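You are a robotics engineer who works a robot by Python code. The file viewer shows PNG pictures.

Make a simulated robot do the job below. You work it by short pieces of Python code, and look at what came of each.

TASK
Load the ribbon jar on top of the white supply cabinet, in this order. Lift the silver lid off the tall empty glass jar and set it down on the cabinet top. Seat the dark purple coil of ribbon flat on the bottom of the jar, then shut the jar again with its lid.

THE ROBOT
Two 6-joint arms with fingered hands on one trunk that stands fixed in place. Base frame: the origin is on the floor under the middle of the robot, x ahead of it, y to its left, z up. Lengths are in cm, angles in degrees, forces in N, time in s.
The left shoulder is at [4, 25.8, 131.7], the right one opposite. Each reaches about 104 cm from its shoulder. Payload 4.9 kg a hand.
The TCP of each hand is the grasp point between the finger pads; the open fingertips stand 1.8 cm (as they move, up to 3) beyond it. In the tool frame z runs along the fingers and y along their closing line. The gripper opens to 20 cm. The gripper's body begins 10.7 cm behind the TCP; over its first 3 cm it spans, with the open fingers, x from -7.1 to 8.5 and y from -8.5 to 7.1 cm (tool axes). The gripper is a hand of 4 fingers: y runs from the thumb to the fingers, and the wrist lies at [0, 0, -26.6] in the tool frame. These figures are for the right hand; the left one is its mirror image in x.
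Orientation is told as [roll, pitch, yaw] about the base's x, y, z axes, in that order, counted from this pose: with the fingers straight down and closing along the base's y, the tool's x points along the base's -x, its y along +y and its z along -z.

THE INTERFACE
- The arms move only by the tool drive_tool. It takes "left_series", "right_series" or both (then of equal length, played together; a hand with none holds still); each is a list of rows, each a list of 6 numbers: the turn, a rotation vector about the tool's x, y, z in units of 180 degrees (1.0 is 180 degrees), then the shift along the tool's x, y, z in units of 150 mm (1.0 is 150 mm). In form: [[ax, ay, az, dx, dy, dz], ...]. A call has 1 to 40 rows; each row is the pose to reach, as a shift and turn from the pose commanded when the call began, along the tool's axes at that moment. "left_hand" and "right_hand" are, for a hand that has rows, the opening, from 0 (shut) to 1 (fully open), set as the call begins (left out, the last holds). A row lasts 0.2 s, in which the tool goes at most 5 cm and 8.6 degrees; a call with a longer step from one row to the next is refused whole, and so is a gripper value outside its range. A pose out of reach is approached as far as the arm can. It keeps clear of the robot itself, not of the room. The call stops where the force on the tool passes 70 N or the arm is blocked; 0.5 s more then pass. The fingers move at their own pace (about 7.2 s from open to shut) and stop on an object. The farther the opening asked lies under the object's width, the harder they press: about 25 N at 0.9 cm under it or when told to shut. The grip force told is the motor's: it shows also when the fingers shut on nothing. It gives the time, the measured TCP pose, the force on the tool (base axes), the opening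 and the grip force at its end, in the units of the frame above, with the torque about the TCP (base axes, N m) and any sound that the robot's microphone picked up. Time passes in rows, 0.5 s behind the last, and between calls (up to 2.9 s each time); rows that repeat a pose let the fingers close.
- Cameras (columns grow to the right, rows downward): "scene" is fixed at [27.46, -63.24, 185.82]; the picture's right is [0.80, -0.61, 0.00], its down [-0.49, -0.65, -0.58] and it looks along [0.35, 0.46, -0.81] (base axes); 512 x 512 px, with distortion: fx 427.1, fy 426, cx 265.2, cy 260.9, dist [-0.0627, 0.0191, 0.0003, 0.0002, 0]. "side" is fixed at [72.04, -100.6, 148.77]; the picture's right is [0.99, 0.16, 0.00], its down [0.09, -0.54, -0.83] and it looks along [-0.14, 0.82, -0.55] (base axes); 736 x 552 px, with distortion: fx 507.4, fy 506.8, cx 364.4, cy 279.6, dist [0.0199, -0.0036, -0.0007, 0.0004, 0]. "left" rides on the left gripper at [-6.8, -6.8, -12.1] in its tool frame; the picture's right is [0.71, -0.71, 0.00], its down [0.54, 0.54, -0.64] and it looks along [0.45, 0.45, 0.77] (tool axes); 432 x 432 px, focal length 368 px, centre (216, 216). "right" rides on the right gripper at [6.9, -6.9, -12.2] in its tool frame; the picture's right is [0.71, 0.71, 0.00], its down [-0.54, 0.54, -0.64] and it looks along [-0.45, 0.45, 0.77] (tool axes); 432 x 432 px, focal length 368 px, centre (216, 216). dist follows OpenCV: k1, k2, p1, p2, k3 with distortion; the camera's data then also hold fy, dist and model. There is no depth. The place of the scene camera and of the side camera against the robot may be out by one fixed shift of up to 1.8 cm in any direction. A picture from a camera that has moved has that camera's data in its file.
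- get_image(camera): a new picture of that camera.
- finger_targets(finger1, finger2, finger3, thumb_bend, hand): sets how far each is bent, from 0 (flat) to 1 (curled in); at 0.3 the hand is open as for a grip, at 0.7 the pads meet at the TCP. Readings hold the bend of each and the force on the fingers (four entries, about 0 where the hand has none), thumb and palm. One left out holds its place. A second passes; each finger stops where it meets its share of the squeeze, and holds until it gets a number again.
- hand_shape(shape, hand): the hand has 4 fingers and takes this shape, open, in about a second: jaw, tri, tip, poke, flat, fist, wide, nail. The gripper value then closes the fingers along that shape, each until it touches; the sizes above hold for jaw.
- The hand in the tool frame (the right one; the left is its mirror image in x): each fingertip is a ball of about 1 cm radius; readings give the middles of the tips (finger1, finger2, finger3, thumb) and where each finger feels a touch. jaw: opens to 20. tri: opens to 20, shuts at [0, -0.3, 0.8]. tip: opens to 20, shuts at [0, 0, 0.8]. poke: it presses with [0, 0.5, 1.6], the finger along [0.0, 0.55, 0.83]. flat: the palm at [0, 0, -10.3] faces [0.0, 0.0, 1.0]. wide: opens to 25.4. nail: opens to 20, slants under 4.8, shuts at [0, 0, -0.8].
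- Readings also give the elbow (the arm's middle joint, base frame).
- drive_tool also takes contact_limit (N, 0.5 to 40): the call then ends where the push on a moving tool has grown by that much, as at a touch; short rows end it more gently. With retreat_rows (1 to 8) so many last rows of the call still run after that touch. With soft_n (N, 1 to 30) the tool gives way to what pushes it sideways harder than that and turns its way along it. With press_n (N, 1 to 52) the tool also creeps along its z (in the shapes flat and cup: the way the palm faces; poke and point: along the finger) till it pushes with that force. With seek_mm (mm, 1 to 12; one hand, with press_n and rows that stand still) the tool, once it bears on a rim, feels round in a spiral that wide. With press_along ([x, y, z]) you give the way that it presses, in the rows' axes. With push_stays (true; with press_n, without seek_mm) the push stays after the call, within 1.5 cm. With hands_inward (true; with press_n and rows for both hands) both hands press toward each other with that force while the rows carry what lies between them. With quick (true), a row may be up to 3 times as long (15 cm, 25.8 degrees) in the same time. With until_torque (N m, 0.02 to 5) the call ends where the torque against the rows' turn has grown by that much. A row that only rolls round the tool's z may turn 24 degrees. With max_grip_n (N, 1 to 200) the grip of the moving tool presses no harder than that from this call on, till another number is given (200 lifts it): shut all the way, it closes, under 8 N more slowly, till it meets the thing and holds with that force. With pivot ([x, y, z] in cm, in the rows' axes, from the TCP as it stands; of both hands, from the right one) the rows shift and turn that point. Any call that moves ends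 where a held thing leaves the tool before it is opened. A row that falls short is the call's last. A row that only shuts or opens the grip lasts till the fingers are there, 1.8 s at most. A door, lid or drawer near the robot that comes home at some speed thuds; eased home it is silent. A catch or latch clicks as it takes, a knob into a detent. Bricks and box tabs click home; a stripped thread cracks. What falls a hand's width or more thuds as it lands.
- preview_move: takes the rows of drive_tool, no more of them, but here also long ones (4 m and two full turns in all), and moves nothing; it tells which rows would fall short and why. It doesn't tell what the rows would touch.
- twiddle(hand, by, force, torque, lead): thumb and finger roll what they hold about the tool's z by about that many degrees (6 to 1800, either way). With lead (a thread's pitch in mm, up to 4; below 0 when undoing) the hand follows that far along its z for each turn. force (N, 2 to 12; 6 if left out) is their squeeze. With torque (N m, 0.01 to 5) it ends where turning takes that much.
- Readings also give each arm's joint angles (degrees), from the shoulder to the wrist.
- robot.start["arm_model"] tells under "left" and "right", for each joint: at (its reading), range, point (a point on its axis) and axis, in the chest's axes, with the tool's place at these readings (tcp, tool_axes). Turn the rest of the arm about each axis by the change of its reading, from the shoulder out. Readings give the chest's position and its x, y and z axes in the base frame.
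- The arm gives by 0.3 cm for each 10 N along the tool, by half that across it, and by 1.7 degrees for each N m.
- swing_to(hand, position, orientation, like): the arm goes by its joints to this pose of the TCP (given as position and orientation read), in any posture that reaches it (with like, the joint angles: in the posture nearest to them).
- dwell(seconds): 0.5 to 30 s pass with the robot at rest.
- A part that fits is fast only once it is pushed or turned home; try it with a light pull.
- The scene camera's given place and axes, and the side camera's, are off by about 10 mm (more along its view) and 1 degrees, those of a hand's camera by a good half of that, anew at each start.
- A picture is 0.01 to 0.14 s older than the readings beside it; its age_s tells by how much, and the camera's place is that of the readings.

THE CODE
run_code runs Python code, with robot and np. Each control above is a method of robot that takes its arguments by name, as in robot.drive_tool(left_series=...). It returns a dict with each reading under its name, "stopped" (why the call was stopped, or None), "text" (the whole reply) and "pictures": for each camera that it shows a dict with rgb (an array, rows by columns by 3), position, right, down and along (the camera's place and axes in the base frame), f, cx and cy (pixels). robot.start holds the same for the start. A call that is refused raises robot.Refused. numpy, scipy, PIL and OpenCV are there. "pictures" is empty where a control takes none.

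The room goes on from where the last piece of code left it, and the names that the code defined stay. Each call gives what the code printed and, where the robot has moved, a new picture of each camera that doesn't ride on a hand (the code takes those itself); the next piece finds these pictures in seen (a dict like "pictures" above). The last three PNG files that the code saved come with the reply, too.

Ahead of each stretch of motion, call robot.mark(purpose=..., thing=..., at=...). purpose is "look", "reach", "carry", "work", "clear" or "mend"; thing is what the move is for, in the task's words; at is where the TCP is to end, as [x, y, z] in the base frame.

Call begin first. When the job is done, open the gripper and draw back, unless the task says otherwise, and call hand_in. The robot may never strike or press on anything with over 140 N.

Request:
begin()

```text
The code runs in /workdir/runs/start0.
t: 0.0
left_position: [44.33, 40.47, 121.86]
left_orientation: [0.0, 0.0, 0.0]
left_force: [0.7, 0.0, 0.4]
left_torque: [-0.01, 0.02, 0.02]
left_opening: 19.98
left_grasp_force: 0.0
left_shape: jaw
left_bend: [0.3, 0.3, 0.3, 0.3]
left_finger forces: [0.0, 0.0, 0.0, 0.0, 0.0, 0.0]
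left_fingertips: [[-10.94, 0.04, 0.83], [0.0, 11.07, 0.77], [10.93, -0.02, 0.83], [0.0, -10.97, 0.76]]
left_joint angles: [-0.2, 139.0, 0.0, 116.5, -68.2, 83.1, -95.7]
left_elbow: [7.27, 50.24, 159.97]
right_position: [38.94, -44.38, 122.02]
right_orientation: [0.0, 0.0, -30.1]
right_force: [0.4, 0.5, 0.0]
right_torque: [0.01, 0.01, 0.0]
right_opening: 19.98
right_grasp_force: 0.1
right_shape: jaw
right_bend: [0.3, 0.3, 0.3, 0.3]
right_finger forces: [0.0, 0.0, 0.1, 0.0, 0.0, 0.0]
right_fingertips: [[10.86, -0.02, 0.82], [0.01, 10.9, 0.78], [-10.88, 0.04, 0.79], [0.02, -11.04, 0.74]]
right_joint angles: [20.9, 99.8, 0.0, 122.3, -116.6, 128.5, 106.5]
right_elbow: [4.72, -62.69, 138.56]
chest position: [0.02, 0.01, 131.68]
chest axes: [[1.0, 0.0, 0.0], [0.0, 1.0, 0.0], [0.0, 0.0, 1.0]]
at 0 s; pictures: scene, side
```

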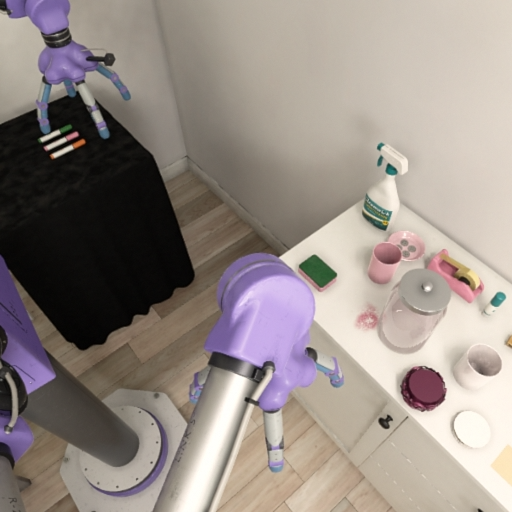

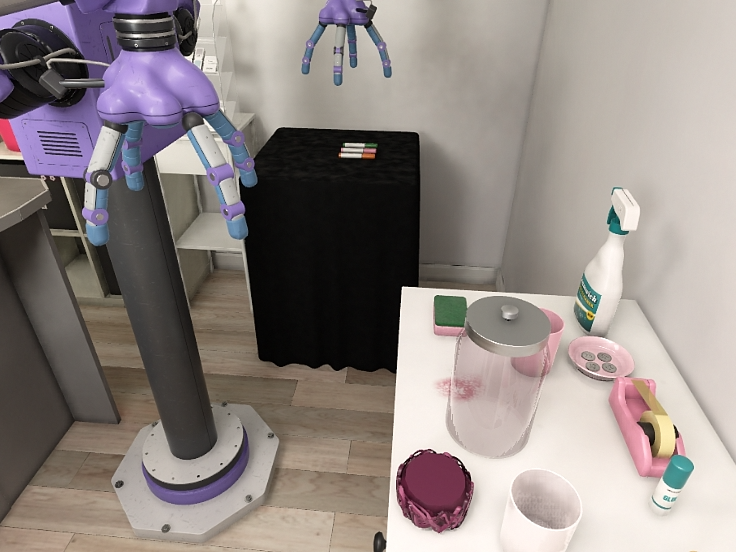

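```python
from PIL import Image
import cv2, json
print(robot.start.keys())
for k,v in robot.start.items():
    if k not in('pictures','text'): print(k,v)
P=robot.start['pictures']
for k,v in P.items():
    print(k,{a:b for a,b in v.items() if a!='rgb'})
def crop(p,box,s,name):
    im=Image.fromarray(p['rgb']).crop(box); im=im.resize((im.width*s,im.height*s),Image.BICUBIC); im.save(name)
crop(P['scene'],(340,230,512,460),5,'a.png')
crop(P['side'],(380,270,620,552),4,'b.png')
r=robot.get_image(camera='right')
print(r.keys()); print(r['text'])
crop(r['pictures']['right'],(0,0,432,432),2,'c.png')
print({a:b for a,b in r['pictures']['right'].items() if a!='rgb'})
```

```text
dict_keys(['stopped', 'text', 't', 'left_position', 'left_orientation', 'left_force', 'left_torque', 'left_opening', 'left_grasp_force', 'left_shape', 'left_bend', 'left_finger forces', 'left_fingertips', 'left_joint angles', 'left_elbow', 'right_position', 'right_orientation', 'right_force', 'right_torque', 'right_opening', 'right_grasp_force', 'right_shape', 'right_bend', 'right_finger forces', 'right_fingertips', 'right_joint angles', 'right_elbow', 'chest position', 'chest axes', 'pictures', 'arm_model'])
stopped None
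t 0.0
left_position [44.33, 40.47, 121.86]
left_orientation [0.0, 0.0, 0.0]
left_force [0.7, 0.0, 0.4]
left_torque [-0.01, 0.02, 0.02]
left_opening 19.98
left_grasp_force 0.0
left_shape jaw
left_bend [0.3, 0.3, 0.3, 0.3]
left_finger forces [0.0, 0.0, 0.0, 0.0, 0.0, 0.0]
left_fingertips [[-10.94, 0.04, 0.83], [0.0, 11.07, 0.77], [10.93, -0.02, 0.83], [0.0, -10.97, 0.76]]
left_joint angles [-0.2, 139.0, 0.0, 116.5, -68.2, 83.1, -95.7]
left_elbow [7.27, 50.24, 159.97]
right_position [38.94, -44.38, 122.02]
right_orientation [0.0, 0.0, -30.1]
right_force [0.4, 0.5, 0.0]
right_torque [0.01, 0.01, 0.0]
right_opening 19.98
right_grasp_force 0.1
right_shape jaw
right_bend [0.3, 0.3, 0.3, 0.3]
right_finger forces [0.0, 0.0, 0.1, 0.0, 0.0, 0.0]
right_fingertips [[10.86, -0.02, 0.82], [0.01, 10.9, 0.78], [-10.88, 0.04, 0.79], [0.02, -11.04, 0.74]]
right_joint angles [20.9, 99.8, 0.0, 122.3, -116.6, 128.5, 106.5]
right_elbow [4.72, -62.69, 138.56]
chest position [0.02, 0.01, 131.68]
chest axes [[1.0, 0.0, 0.0], [0.0, 1.0, 0.0], [0.0, 0.0, 1.0]]
arm_model {'left': {'at': [-0.22, 138.99, 0.0, 116.53, -68.16, 83.07, -95.73], 'range': [[-66.0, 170.0], [-23.0, 147.0], [0.0, 0.0], [2.0, 144.0], [-164.0, 164.0], [-164.0, 164.0], [-172.0, 172.0]], 'point': [[4.0, 18.16, 0.0], [4.0, 25.81, 0.0], [4.03, 33.16, 8.45], [7.39, 50.3, 28.15], [20.23, 48.49, 26.02], [44.4, 40.56, 16.8], [44.4, 40.56, 11.3]], 'axis': [[0.0, -1.0, 0.0], [1.0, 0.0, -0.0039], [0.0, 0.0, 0.0], [-0.0026, 0.7546, -0.6562], [-0.8933, 0.2931, 0.3406], [-0.0865, 0.8616, 0.5003], [-0.0001, -0.0001, 1.0]], 'slides': [False, False, False, False, False, False, False], 'tcp': [44.4, 40.56, -9.77], 'tool_axes': [[-1.0, 0.0001, -0.0001], [0.0001, 1.0, 0.0001], [0.0001, 0.0001, -1.0]]}, 'right': {'at': [20.91, 99.82, 0.0, 122.29, -116.58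, 128.53, 106.54], 'range': [[-66.0, 170.0], [-23.0, 147.0], [0.0, 0.0], [2.0, 144.0], [-164.0, 164.0], [-164.0, 164.0], [-172.0, 172.0]], 'point': [[4.0, -18.17, 0.0], [4.0, -25.81, 0.0], [3.32, -36.84, 1.78], [4.79, -62.58, 7.12], [16.72, -58.61, 10.94], [38.97, -44.37, 16.8], [38.96, -44.37, 11.3]], 'axis': [[0.0, -1.0, 0.0], [-0.9341, 0.0, -0.3569], [0.0, 0.0, 0.0], [-0.3517, 0.1706, 0.9204], [0.8222, 0.5263, 0.2166], [0.201, 0.8422, -0.5002], [-0.0003, 0.0, -1.0]], 'slides': [False, False, False, False, False, False, False], 'tcp': [38.96, -44.37, -9.77], 'tool_axes': [[-0.8663, 0.4995, 0.0003], [0.4995, 0.8663, -0.0002], [-0.0003, 0.0, -1.0]]}}
scene {'position': array([ 27.46, -63.24, 185.82]), 'right': array([ 0.7962, -0.6051,  0.    ]), 'down': array([-0.493 , -0.6487, -0.5798]), 'along': array([ 0.3508,  0.4616, -0.8148]), 'f': 427.1, 'cx': 265.2, 'cy': 260.9, 'fy': 426.0, 'dist': array([-0.0627,  0.0191,  0.0003,  0.0002,  0.    ]), 'model': 'radial', 'age_s': 0.083}
right {'position': array([ 29.61, -46.89, 134.08]), 'right': array([-2.601e-01,  9.656e-01,  3.000e-04]), 'down': array([0.7397, 0.199 , 0.6428]), 'along': array([ 0.6206,  0.1675, -0.766 ]), 'f': 367.8, 'cx': 216.0, 'cy': 216.0, 'age_s': 0.044}
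left {'position': array([ 51.14,  33.71, 133.85]), 'right': array([-0.7074, -0.7068, -0.0009]), 'down': array([-0.5421,  0.5416,  0.6425]), 'along': array([-0.4536,  0.4549, -0.7663]), 'f': 367.8, 'cx': 216.0, 'cy': 216.0, 'age_s': 0.033}
side {'position': array([  72.04, -100.6 ,  148.77]), 'right': array([0.9865, 0.1638, 0.    ]), 'down': array([ 0.0903, -0.5436, -0.8345]), 'along': array([-0.1367,  0.8232, -0.551 ]), 'f': 507.4, 'cx': 364.4, 'cy': 279.6, 'fy': 506.8, 'dist': array([ 0.0199, -0.0036, -0.0007,  0.0004,  0.    ]), 'model': 'radial', 'age_s': 0.062}
dict_keys(['stopped', 'text', 'taken', 'pictures'])
taken
{'position': array([ 29.61, -46.89, 134.08]), 'right': array([-2.601e-01,  9.656e-01,  3.000e-04]), 'down': array([0.7397, 0.199 , 0.6428]), 'along': array([ 0.6206,  0.1675, -0.766 ]), 'f': 367.8, 'cx': 216.0, 'cy': 216.0, 'age_s': 0.044}
at 0 s; pictures: a.png, b.png, c.png
```

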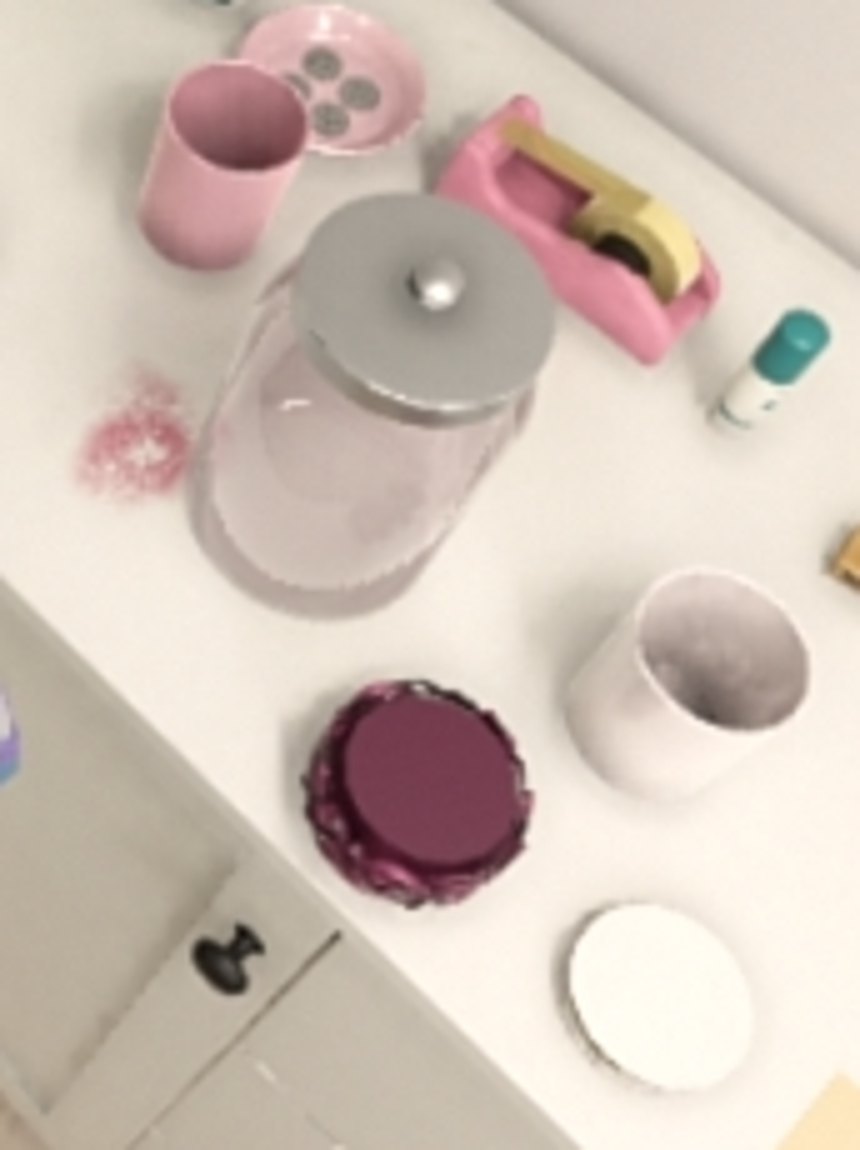

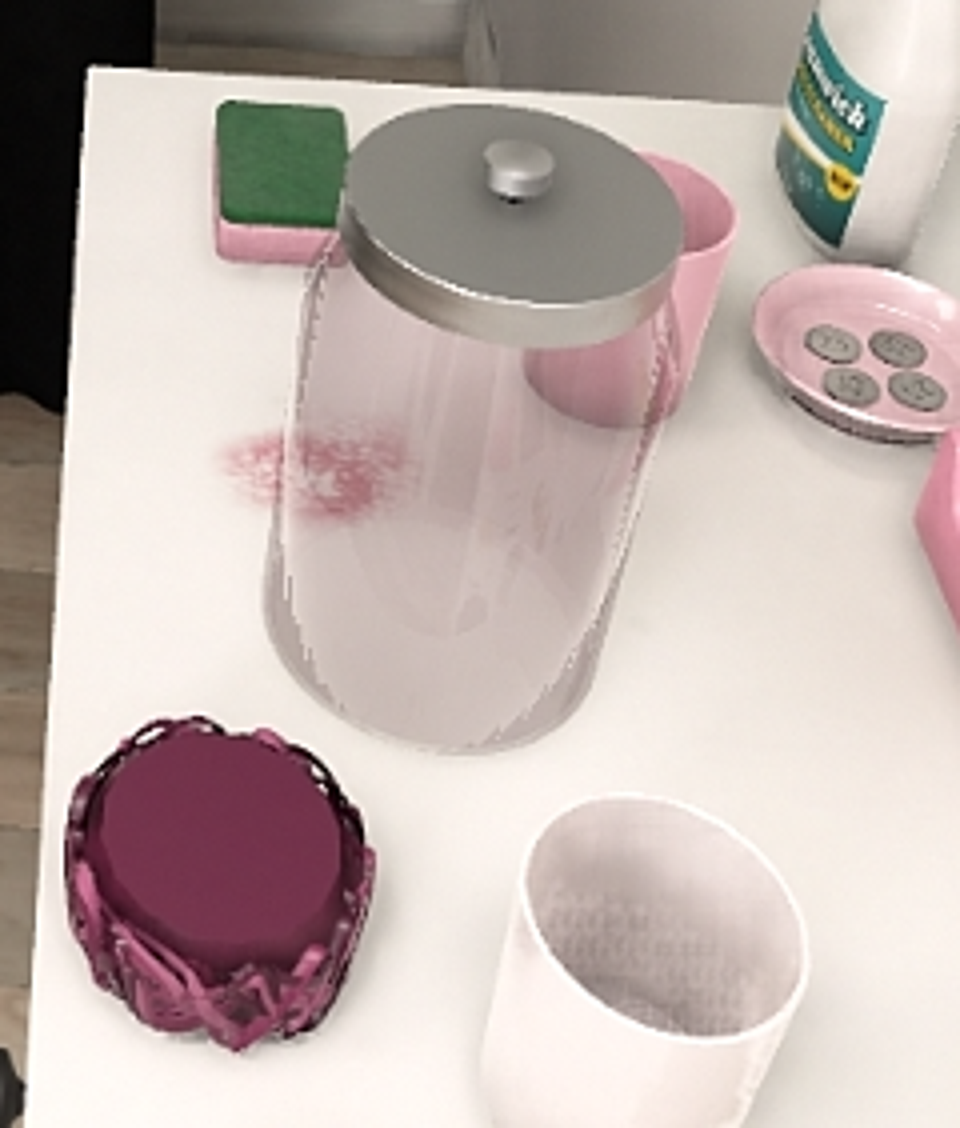

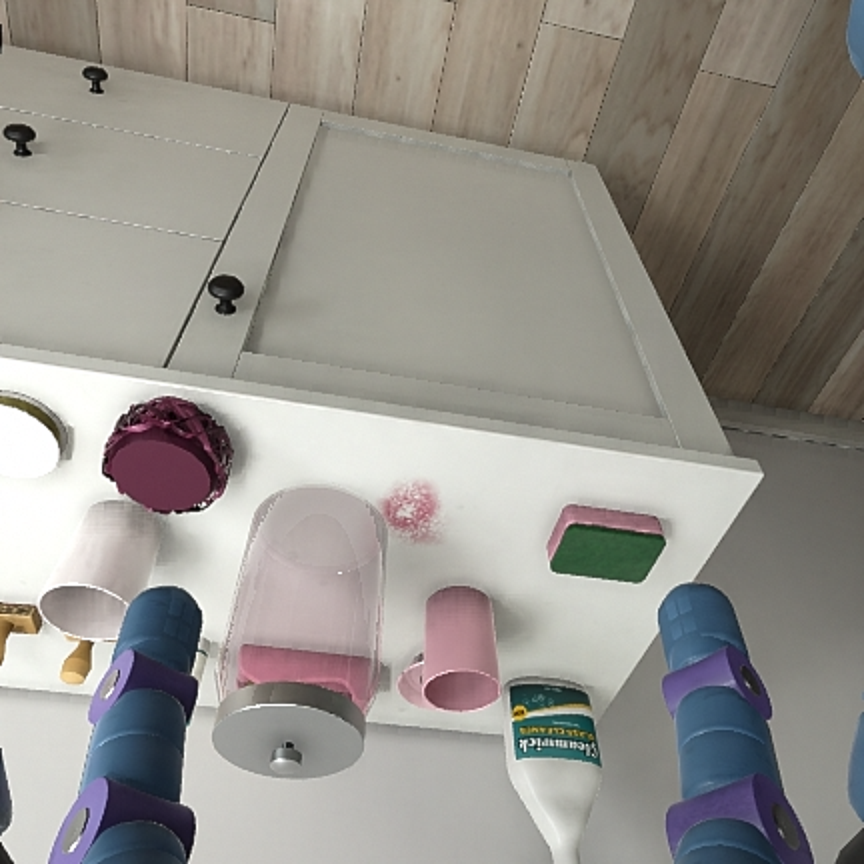

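```python
def avgimg(cam,n=6):
    ps=[robot.get_image(camera=cam)['pictures'][cam] for _ in range(n)]
    p=dict(ps[0]); p['rgb']=np.mean([q['rgb'].astype(float) for q in ps],0).round().astype(np.uint8); return p
C0={c:avgimg(c) for c in('scene','side','right')}
def Kd(p):
    return np.array([[p['f'],0,p['cx']],[0,p.get('fy',p['f']),p['cy']],[0,0,1.]]), np.array(p.get('dist',np.zeros(5)),float)
def Rc(p): return np.array([p['right'],p['down'],p['along']])
def ray(p,uv):
    K,d=Kd(p); n=cv2.undistortPoints(np.array([[uv]],float),K,d)[0,0]
    v=Rc(p).T@np.array([n[0],n[1],1]); return np.array(p['position'],float),v/np.linalg.norm(v)
def proj(p,X):
    X=np.atleast_2d(np.array(X,float)); K,d=Kd(p); c=(X-p['position'])@Rc(p).T
    return cv2.projectPoints(c,np.zeros(3),np.zeros(3),K,d)[0][:,0]
def tri(obs):
    A=np.zeros((3,3));b=np.zeros(3)
    for p,uv in obs:
        o,v=ray(p,uv);M=np.eye(3)-np.outer(v,v);A+=M;b+=M@o
    X=np.linalg.solve(A,b); return X,[ (proj(p,X)[0]-uv).round(1) for p,uv in obs]
def onz(p,uv,z):
    o,v=ray(p,uv); return o+v*(z-o[2])/v[2]
from PIL import ImageDraw
def gcrop(p,box,s,name,step=10,pts=None):
    im=Image.fromarray(p['rgb']).crop(box); im=im.resize((im.width*s,im.height*s),Image.LANCZOS)
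    d=ImageDraw.Draw(im)
    for u in range((box[0]//step+1)*step,box[2],step):
        x=(u-box[0]+.5)*s; d.line([(x,0),(x,8)],fill=(0,0,255)); d.text((x-8,9),str(u),fill=(0,0,255))
    for v in range((box[1]//step+1)*step,box[3],step):
        y=(v-box[1]+.5)*s; d.line([(0,y),(8,y)],fill=(0,0,255)); d.text((10,y-5),str(v),fill=(0,0,255))
    if pts is not None:
        for u,v in proj(p,pts):
            x=(u-box[0]+.5)*s;y=(v-box[1]+.5)*s; d.ellipse([x-1,y-1,x+1,y+1],fill=(0,255,0))
    if name: im.save(name)
    return im
gcrop(C0['scene'],(256,130,512,512),3,'a.png',20)
gcrop(C0['side'],(360,170,736,552),3,'b.png',20)
gcrop(C0['right'],(0,110,400,432),3,'c.png',20)
```

```text
at 0 s; pictures: a.png, b.png, c.png
```

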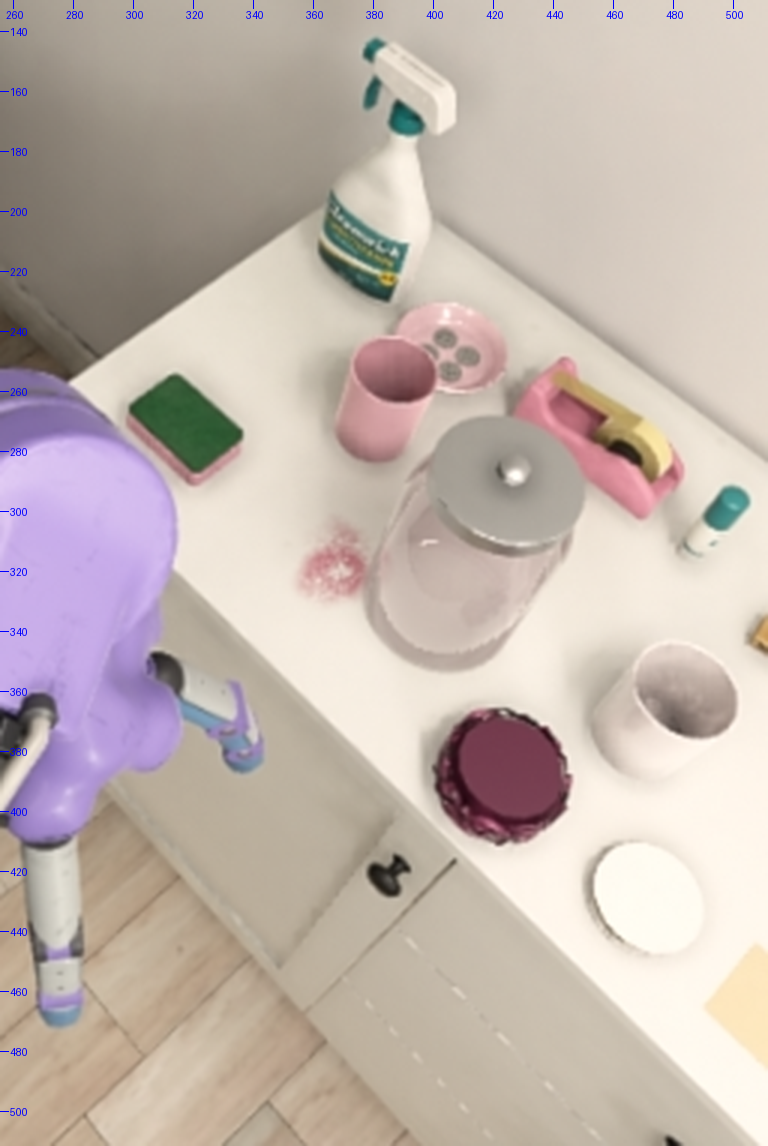

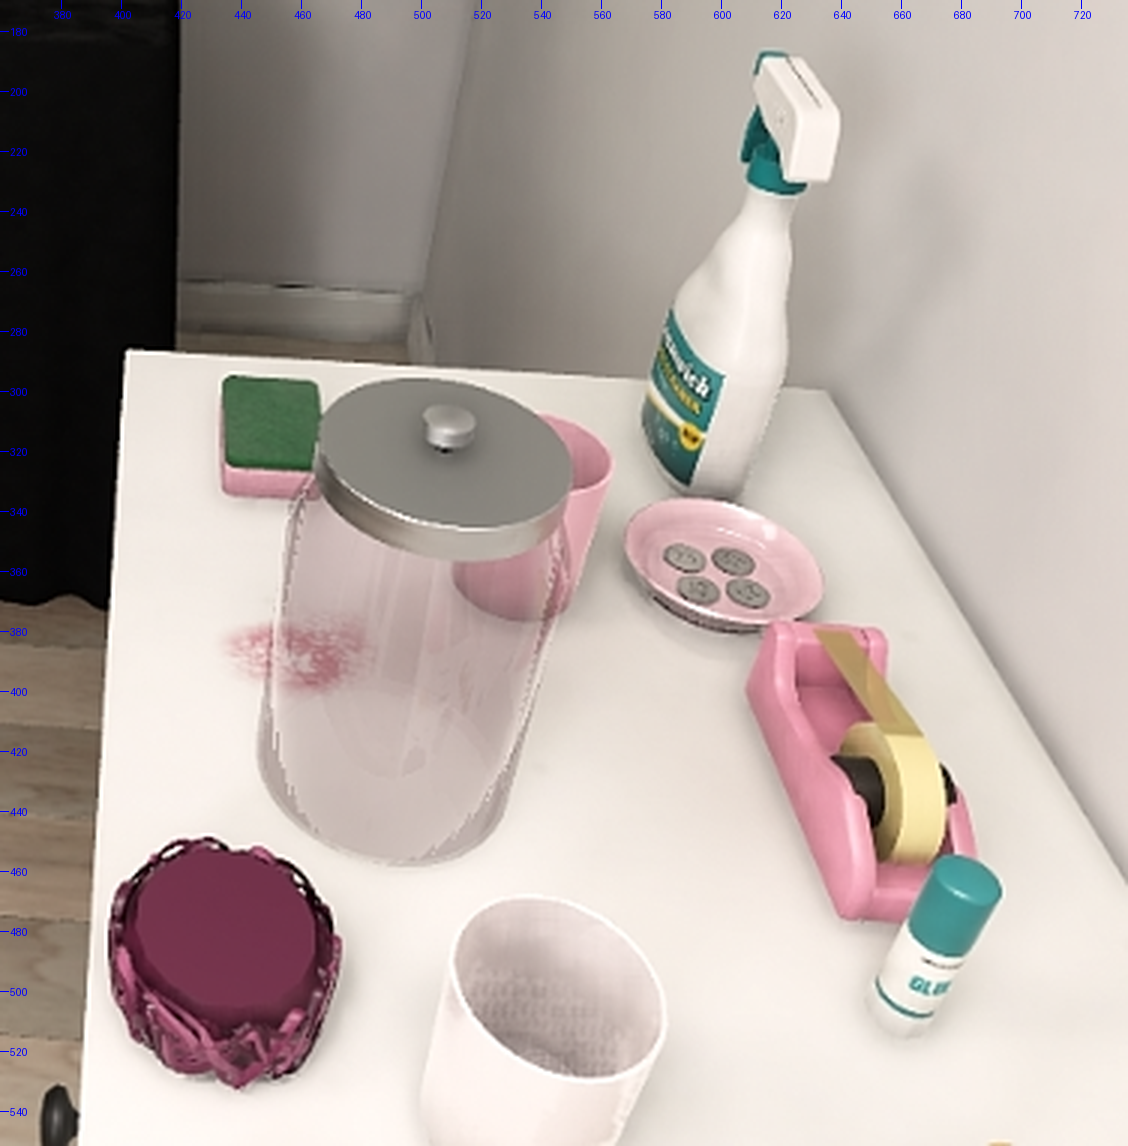

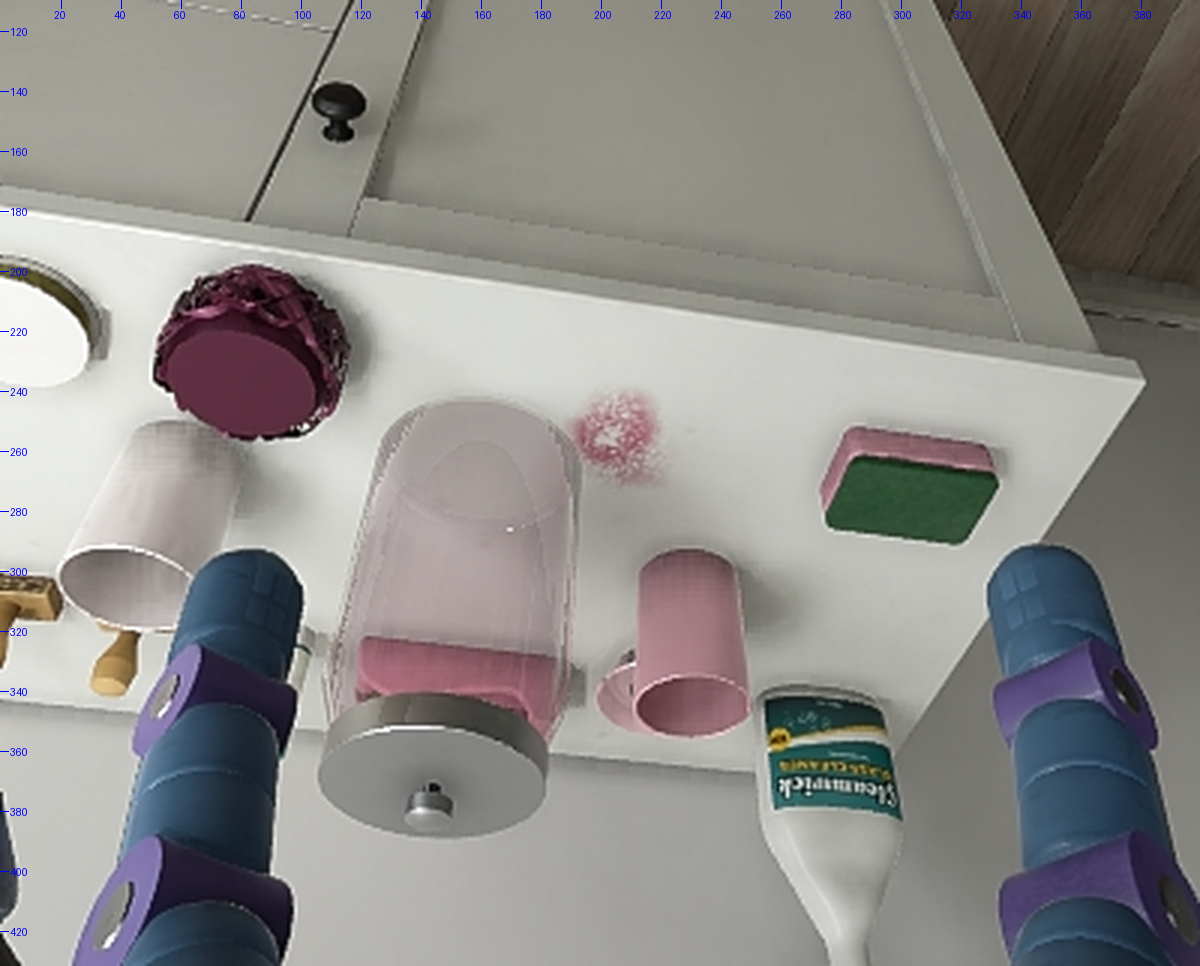

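```python
def px(box,s): return lambda x,y:(x/s+box[0]-.5,y/s+box[1]-.5)
a=px((256,130),3);b=px((360,170),3);c=px((0,110),3)
S,D,R_=C0['scene'],C0['side'],C0['right']
L={
'knobtop':[(S,a(515,468)),(D,b(449,420)),(R_,c(428,818))],
'lidc':[(S,a(506,479)),(D,b(446,453)),(R_,c(432,781))],
'coiltop':[(S,a(511,768)),(D,b(226,928)),(R_,c(240,387))],
'corner':[(D,b(127,350)),(R_,c(1145,382))],
'stain':[(S,a(336,573)),(D,b(300,660)),(R_,c(611,436))],
'sponge':[(S,a(185,423)),(D,b(272,423)),(R_,c(911,500))],
'pinkcup':[(S,a(394,369)),(R_,c(692,706))],
'whitecup':[(S,a(686,690)),(D,b(559,988)),(R_,c(131,588))],
'doorknob':[(S,a(385,879)),(D,b(57,1121)),(R_,c(338,100))],
'coin':[(S,a(451,372)),(D,b(698,591))],
'glue':[(S,a(733,498)),(D,b(969,878))],
'whitelid':[(S,a(648,898)),(R_,c(10,334))],
}
for k,o in L.items():
    X,e=tri(o);print(k,X.round(2),e)
    if len(o)==3:
        print('    ',[tri([o[i],o[j]])[0].round(1) for i,j in((0,1),(0,2),(1,2))])
from scipy.spatial.transform import Rotation as Rot
R0=np.diag([-1.,1,-1])
def Rof(ori): return Rot.from_euler('xyz',ori,degrees=True).as_matrix()@R0
def oriof(R): return Rot.from_matrix(R@R0.T).as_euler('xyz',degrees=True)
st=robot.start
tips=[]
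for h in('left','right'):
    tips+=list(np.array(st[h+'_position'])+np.array(st[h+'_fingertips'])@Rof(st[h+'_orientation']).T)
tips=np.array(tips);print(tips.round(1))
gcrop(S,(0,0,360,490),3,'a.png',20,tips)
gcrop(D,(60,0,420,260),4,'b.png',20,tips)
print(proj(S,tips).round(1),proj(D,tips).round(1),proj(R_,tips[4:]).round(1))
```

```text
knobtop [ 82.8  -44.79 109.15] [array([-7.8, -0.3]), array([ 6.8, -1.6]), array([-9. ,  0.3])]
     [array([ 82.2, -46.5, 110.6]), array([ 85.8, -44.4, 107.2]), array([ 82.3, -43.8, 108.7])]
lidc [ 82.94 -44.73 107.28] [array([-7.1,  0.1]), array([ 6.5, -1.5]), array([-7.8,  0.5])]
     [array([ 82.4, -46.3, 108.7]), array([ 85.9, -44.3, 105.3]), array([ 82.4, -43.9, 106.9])]
coiltop [ 75.24 -58.63  90.88] [array([-6.1, -0. ]), array([ 6.9, -0.7]), array([-7.2,  0.1])]
     [array([ 74.7, -59.9,  93. ]), array([ 78.7, -58.9,  86.9]), array([ 74.8, -57.9,  90.4])]
corner [65.18 -7.03 85.87] [array([ 1.1, -2.1]), array([-1.5, -2.6])]
stain [ 78.6  -37.39  86.31] [array([-6.2,  0.5]), array([ 4.9, -1. ]), array([-6.4,  1. ])]
     [array([ 78.2, -39.2,  88.4]), array([ 82.8, -36.1,  81.3]), array([ 78.1, -36.5,  85.7])]
sponge [ 76.43 -19.04  89.37] [array([-7. ,  1.8]), array([ 4.7, -2.2]), array([-7.6,  1.7])]
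     [array([ 76.2, -21.3,  91.3]), array([ 80.3, -16.4,  85. ]), array([ 75.8, -17.9,  88.5])]
pinkcup [ 95.6  -27.19  92.86] [array([-3. , -2.8]), array([-5.2, -1.6])]
whitecup [ 87.64 -62.89  96.02] [array([-6.9, -0.3]), array([ 8.4, -0.2]), array([-7. ,  0.4])]
     [array([ 86.6, -64.2,  98.2]), array([ 91.3, -63.4,  93. ]), array([ 87.2, -62.1,  95.5])]
doorknob [ 68.08 -57.9   72.32] [array([-6.2,  1.4]), array([ 6.2, -0.5]), array([-5.8,  1.9])]
     [array([ 67.9, -59.2,  75.3]), array([ 72.9, -58.3,  63.4]), array([ 67.4, -57.3,  71.5])]
coin [100.26 -31.38  90.03] [array([-1.8,  3.8]), array([ 5.9, -4. ])]
glue [103.2  -56.41  98.16] [array([-1.6,  2.9]), array([ 6.2, -3.5])]
whitelid [ 80.34 -72.52  84.59] [array([-0.2, -1.4]), array([-1.3, -1.3])]
[[ 55.3  40.5 121. ]
 [ 44.3  51.5 121.1]
 [ 33.4  40.4 121. ]
 [ 44.3  29.5 121.1]
 [ 29.5 -39.  121.2]
 [ 44.4 -34.9 121.2]
 [ 48.4 -49.8 121.2]
 [ 33.4 -53.9 121.3]]
[[110.7  96.2]
 [ 55.9  92.3]
 [ 29.7 128.8]
 [ 88.4 133. ]
 [179.7 396.2]
 [243.6 324.7]
 [319.9 378.9]
 [258.6 463.8]] [[389.5  70. ]
 [355.9  60.5]
 [308.5  67.3]
 [340.1  77.4]
 [138.3 177.8]
 [249.4 173.7]
 [237.6 222.5]
 [100.3 228.2]] [[469.4  -6.9]
 [350.5 304.6]
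 [ 81.2 304.3]
 [-44.7 -13.1]]
at 0 s; pictures: a.png, b.png
```

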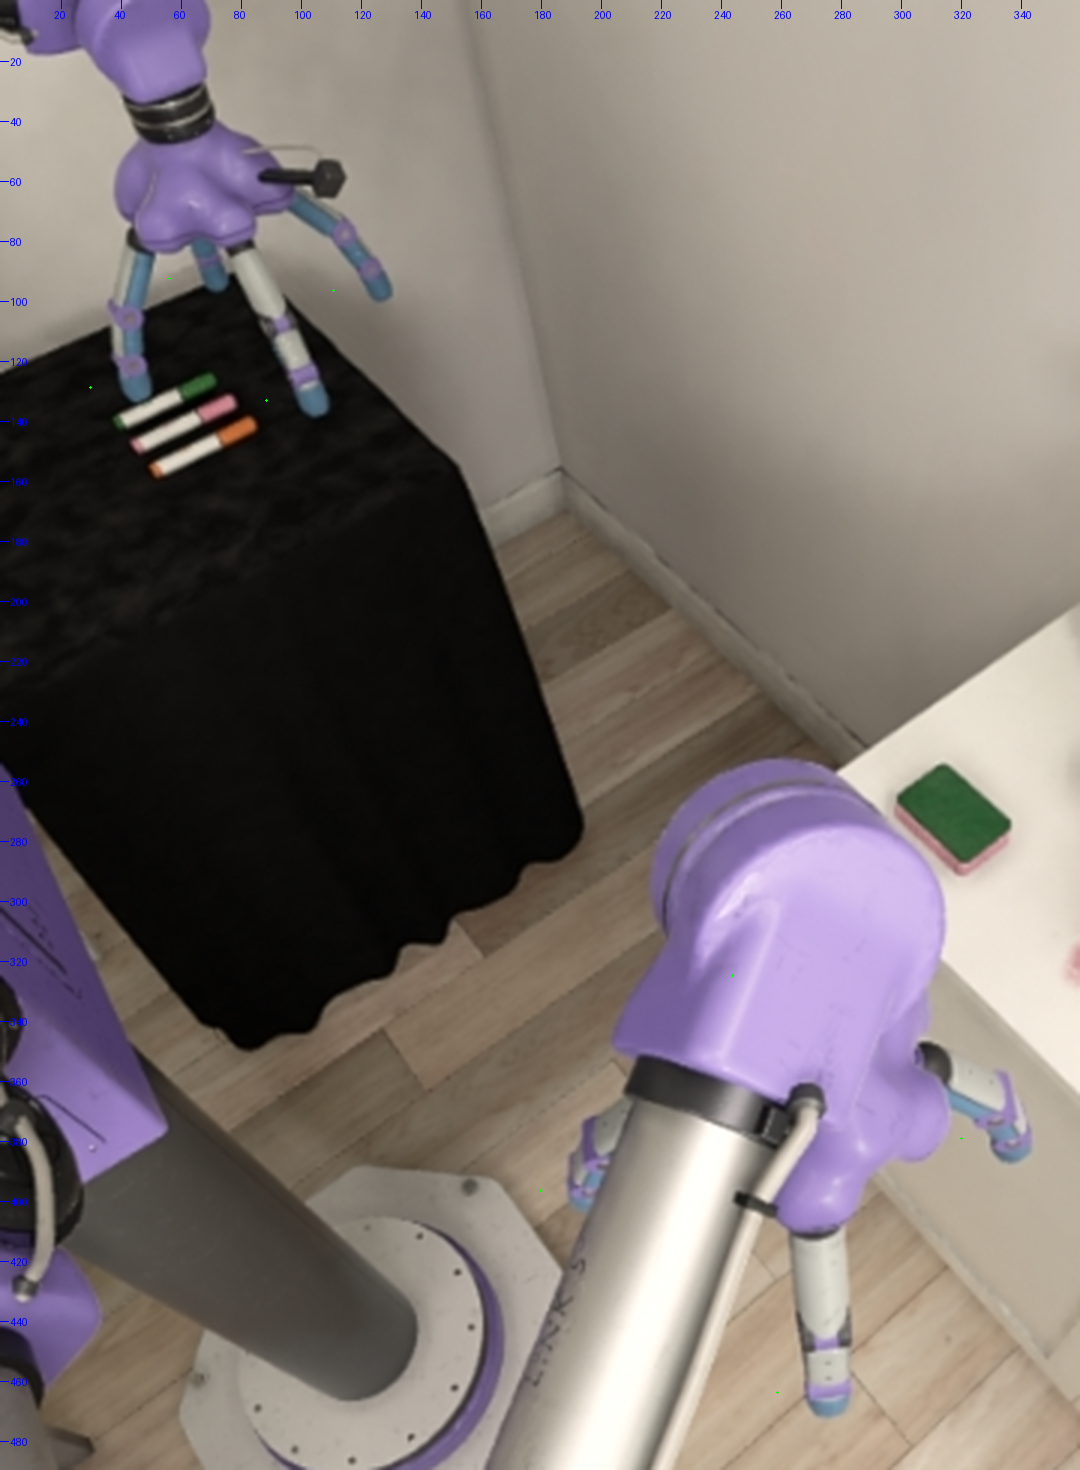

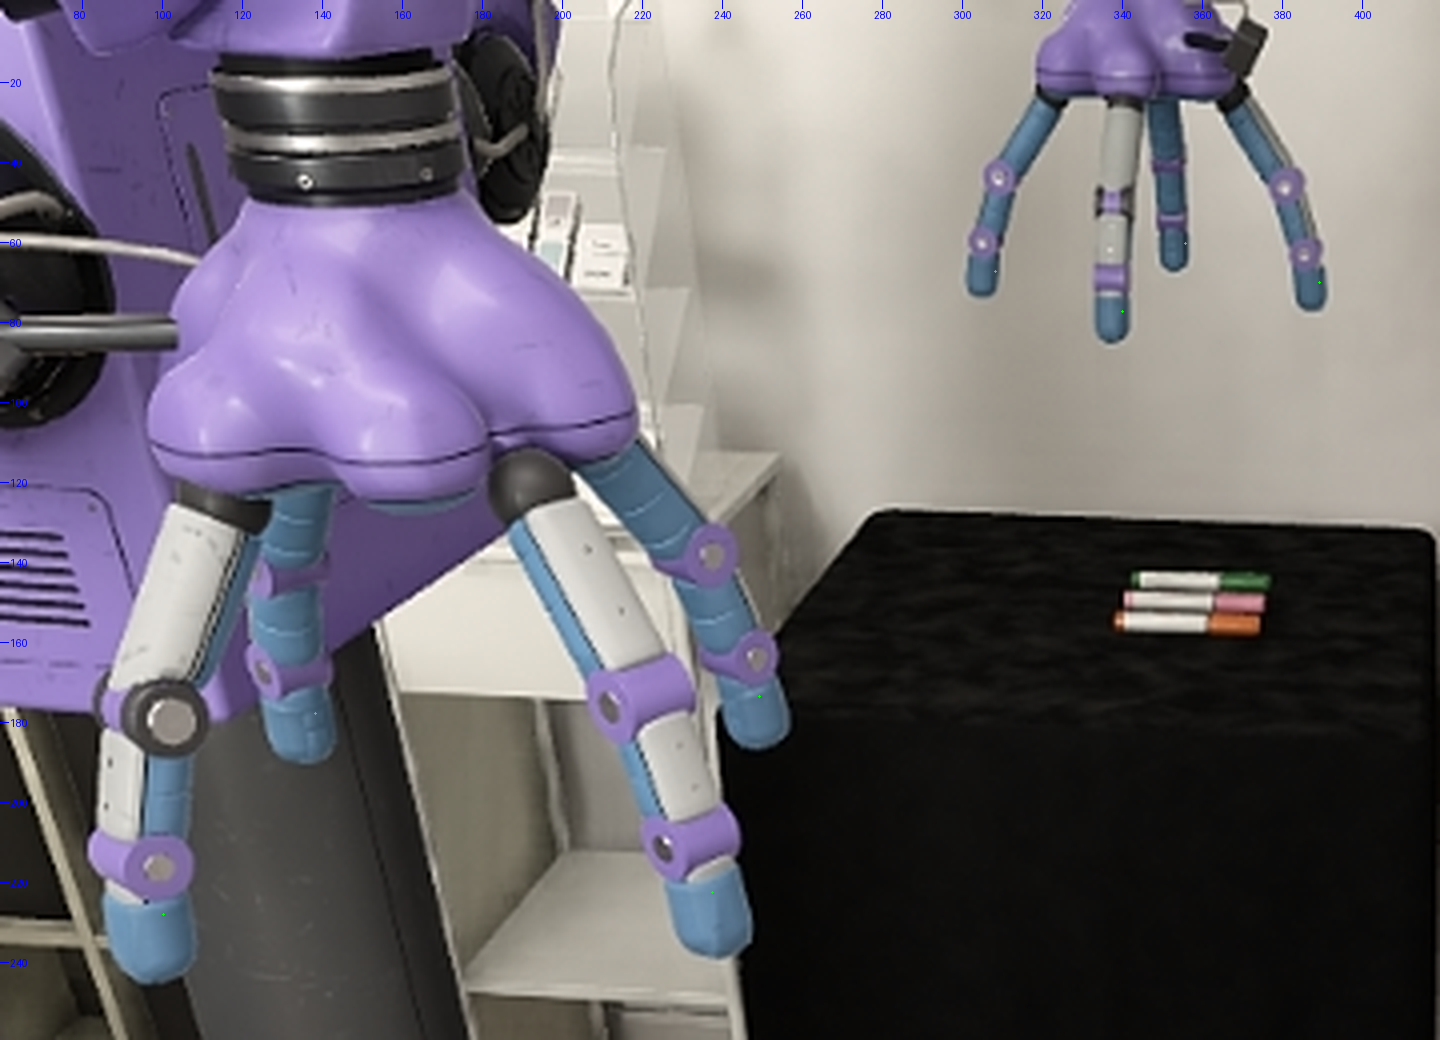

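```python
from scipy.optimize import least_squares
a2=px((0,0),3); b2=px((60,0),4)
known=[('scene',tips[i],a2(*uv)) for i,uv in zip((0,1,2,3,6,7),((379,289),(216,279),(135,387),(314,402),(1011,1142),(828,1396)))]
known+=[('side',tips[i],b2(*uv)) for i,uv in enumerate(((1311,295),(1174,256),(982,281),(1111,326),(303,732),(757,717),(714,920),(152,942)))]
known+=[('right',tips[5],c(1040,597)),('right',tips[6],c(248,600))]
LM={k:[({id(S):'scene',id(D):'side',id(R_):'right'}[id(p)],p,uv) for p,uv in o] for k,o in L.items()}
LM['m1']=[('scene',S,a2(153,470)),('side',D,b2(1116,621))]
LM['m2']=[('scene',S,a2(214,380)),('side',D,b2(1269,582))]
del LM['whitelid']
def corr(p,x):
    q=dict(p); R=Rc(p); Rn=Rot.from_rotvec(np.radians(x[3:])).as_matrix()@R
    q['right'],q['down'],q['along']=Rn; q['position']=np.array(p['position'])+R.T@x[:3]; return q
names=['scene','side','right']
KN=[(n,C0[n],X,uv) for n,X,uv in known]
def bundle(LM,KN,verbose=True):
    ks=list(LM)
    x0=np.r_[np.zeros(18),np.concatenate([tri([(p,uv) for n,p,uv in LM[k]])[0] for k in ks])]
    def res(x):
        cx={n:x[6*i:6*i+6] for i,n in enumerate(names)}
        r=[cx['scene']/[1,1,1.5,1,1,1],cx['side']/[1,1,1.5,1,1,1],cx['right']/[.4,.4,.6,.5,.5,.5]]
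        for n,p,X,uv in KN: r.append((proj(corr(p,cx[n]),X)[0]-uv)/(3 if n=='right' else 1.))
        for j,k in enumerate(ks):
            for n,p,uv in LM[k]: r.append((proj(corr(p,cx[n]),x[18+3*j:21+3*j])[0]-uv)/.7)
        return np.concatenate(r)
    s=least_squares(res,x0,loss='soft_l1')
    cov=np.linalg.inv(s.jac.T@s.jac); sd=np.sqrt(np.diag(cov))
    cx={n:s.x[6*i:6*i+6] for i,n in enumerate(names)}
    if verbose:
        print({n:v.round(2) for n,v in cx.items()}, 'rms',np.sqrt(np.mean(s.fun**2)))
        for j,k in enumerate(ks):
            X=s.x[18+3*j:21+3*j]; print(k,X.round(2),sd[18+3*j:21+3*j].round(2),[(proj(corr(p,cx[n]),X)[0]-uv).round(1).tolist() for n,p,uv in LM[k]])
        print([(proj(corr(p,cx[n]),X)[0]-uv).round(1).tolist() for n,p,X,uv in KN])
    return cx,{k:s.x[18+3*j:21+3*j] for j,k in enumerate(ks)}
CX,XS=bundle(LM,KN)
gcrop(S,(370,260,460,420),8,'a.png',10)
gcrop(D,(435,285,565,465),7,'b.png',10)
gcrop(R_,(40,190,205,395),6,'c.png',10)
```

```text
{'scene': array([-1.46, -0.65, -0.25,  0.36,  1.04,  0.27]), 'side': array([-0.99, -0.8 ,  0.75, -0.12, -0.74,  0.08]), 'right': array([ 0.01, -0.34, -0.33, -0.02, -0.28, -0.32])} rms 0.43984506121344374
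knobtop [ 81.78 -43.61 109.13] [0.26 0.17 0.25] [[-0.4, -0.3], [0.1, -0.0], [-0.3, -0.1]]
lidc [ 81.92 -43.58 107.27] [0.26 0.17 0.26] [[0.4, 0.1], [-0.1, 0.1], [0.3, 0.2]]
coiltop [ 74.14 -57.4   90.79] [0.28 0.18 0.31] [[0.1, -0.1], [0.3, -0.3], [-0.2, -0.8]]
corner [65.25 -6.14 86.  ] [0.25 0.44 0.39] [[-0.0, 0.0], [0.0, 0.0]]
stain [ 77.76 -36.03  86.05] [0.31 0.24 0.36] [[0.7, -0.7], [-0.5, 0.3], [0.2, 0.1]]
sponge [ 75.75 -17.33  88.85] [0.27 0.29 0.34] [[-0.1, -0.1], [0.0, -0.1], [-0.1, -0.1]]
pinkcup [ 90.54 -27.36  95.91] [0.6  0.32 0.54] [[0.3, 0.3], [0.3, 0.1]]
whitecup [ 86.55 -61.65  95.86] [0.32 0.2  0.34] [[-0.2, 0.3], [0.3, -0.2], [-0.1, -0.2]]
doorknob [ 67.   -56.6   72.07] [0.31 0.22 0.41] [[-0.4, 0.6], [-0.0, 0.1], [0.1, 0.6]]
coin [100.87 -27.45  87.08] [0.39 0.37 0.48] [[-0.1, 0.2], [0.1, -0.1]]
glue [104.04 -53.42  95.46] [0.43 0.29 0.47] [[0.2, -0.3], [-0.1, 0.1]]
m1 [33.27 82.53 83.2 ] [0.33 1.25 0.67] [[-0.1, 0.3], [0.2, -0.2]]
m2 [46.02 94.36 83.68] [0.33 1.41 0.69] [[0.1, -0.2], [-0.2, 0.2]]
[[-0.5, 0.3], [-0.5, -0.2], [1.1, 0.4], [-0.5, -0.4], [-0.3, 0.1], [0.2, -0.5], [-0.2, 0.1], [0.1, -0.1], [0.5, 0.2], [0.4, -0.5], [0.1, 0.2], [-0.3, 0.2], [-0.4, -0.1], [-0.2, 0.0], [0.5, -0.2], [-0.6, 0.3]]
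at 0 s; pictures: a.png, b.png, c.png
```

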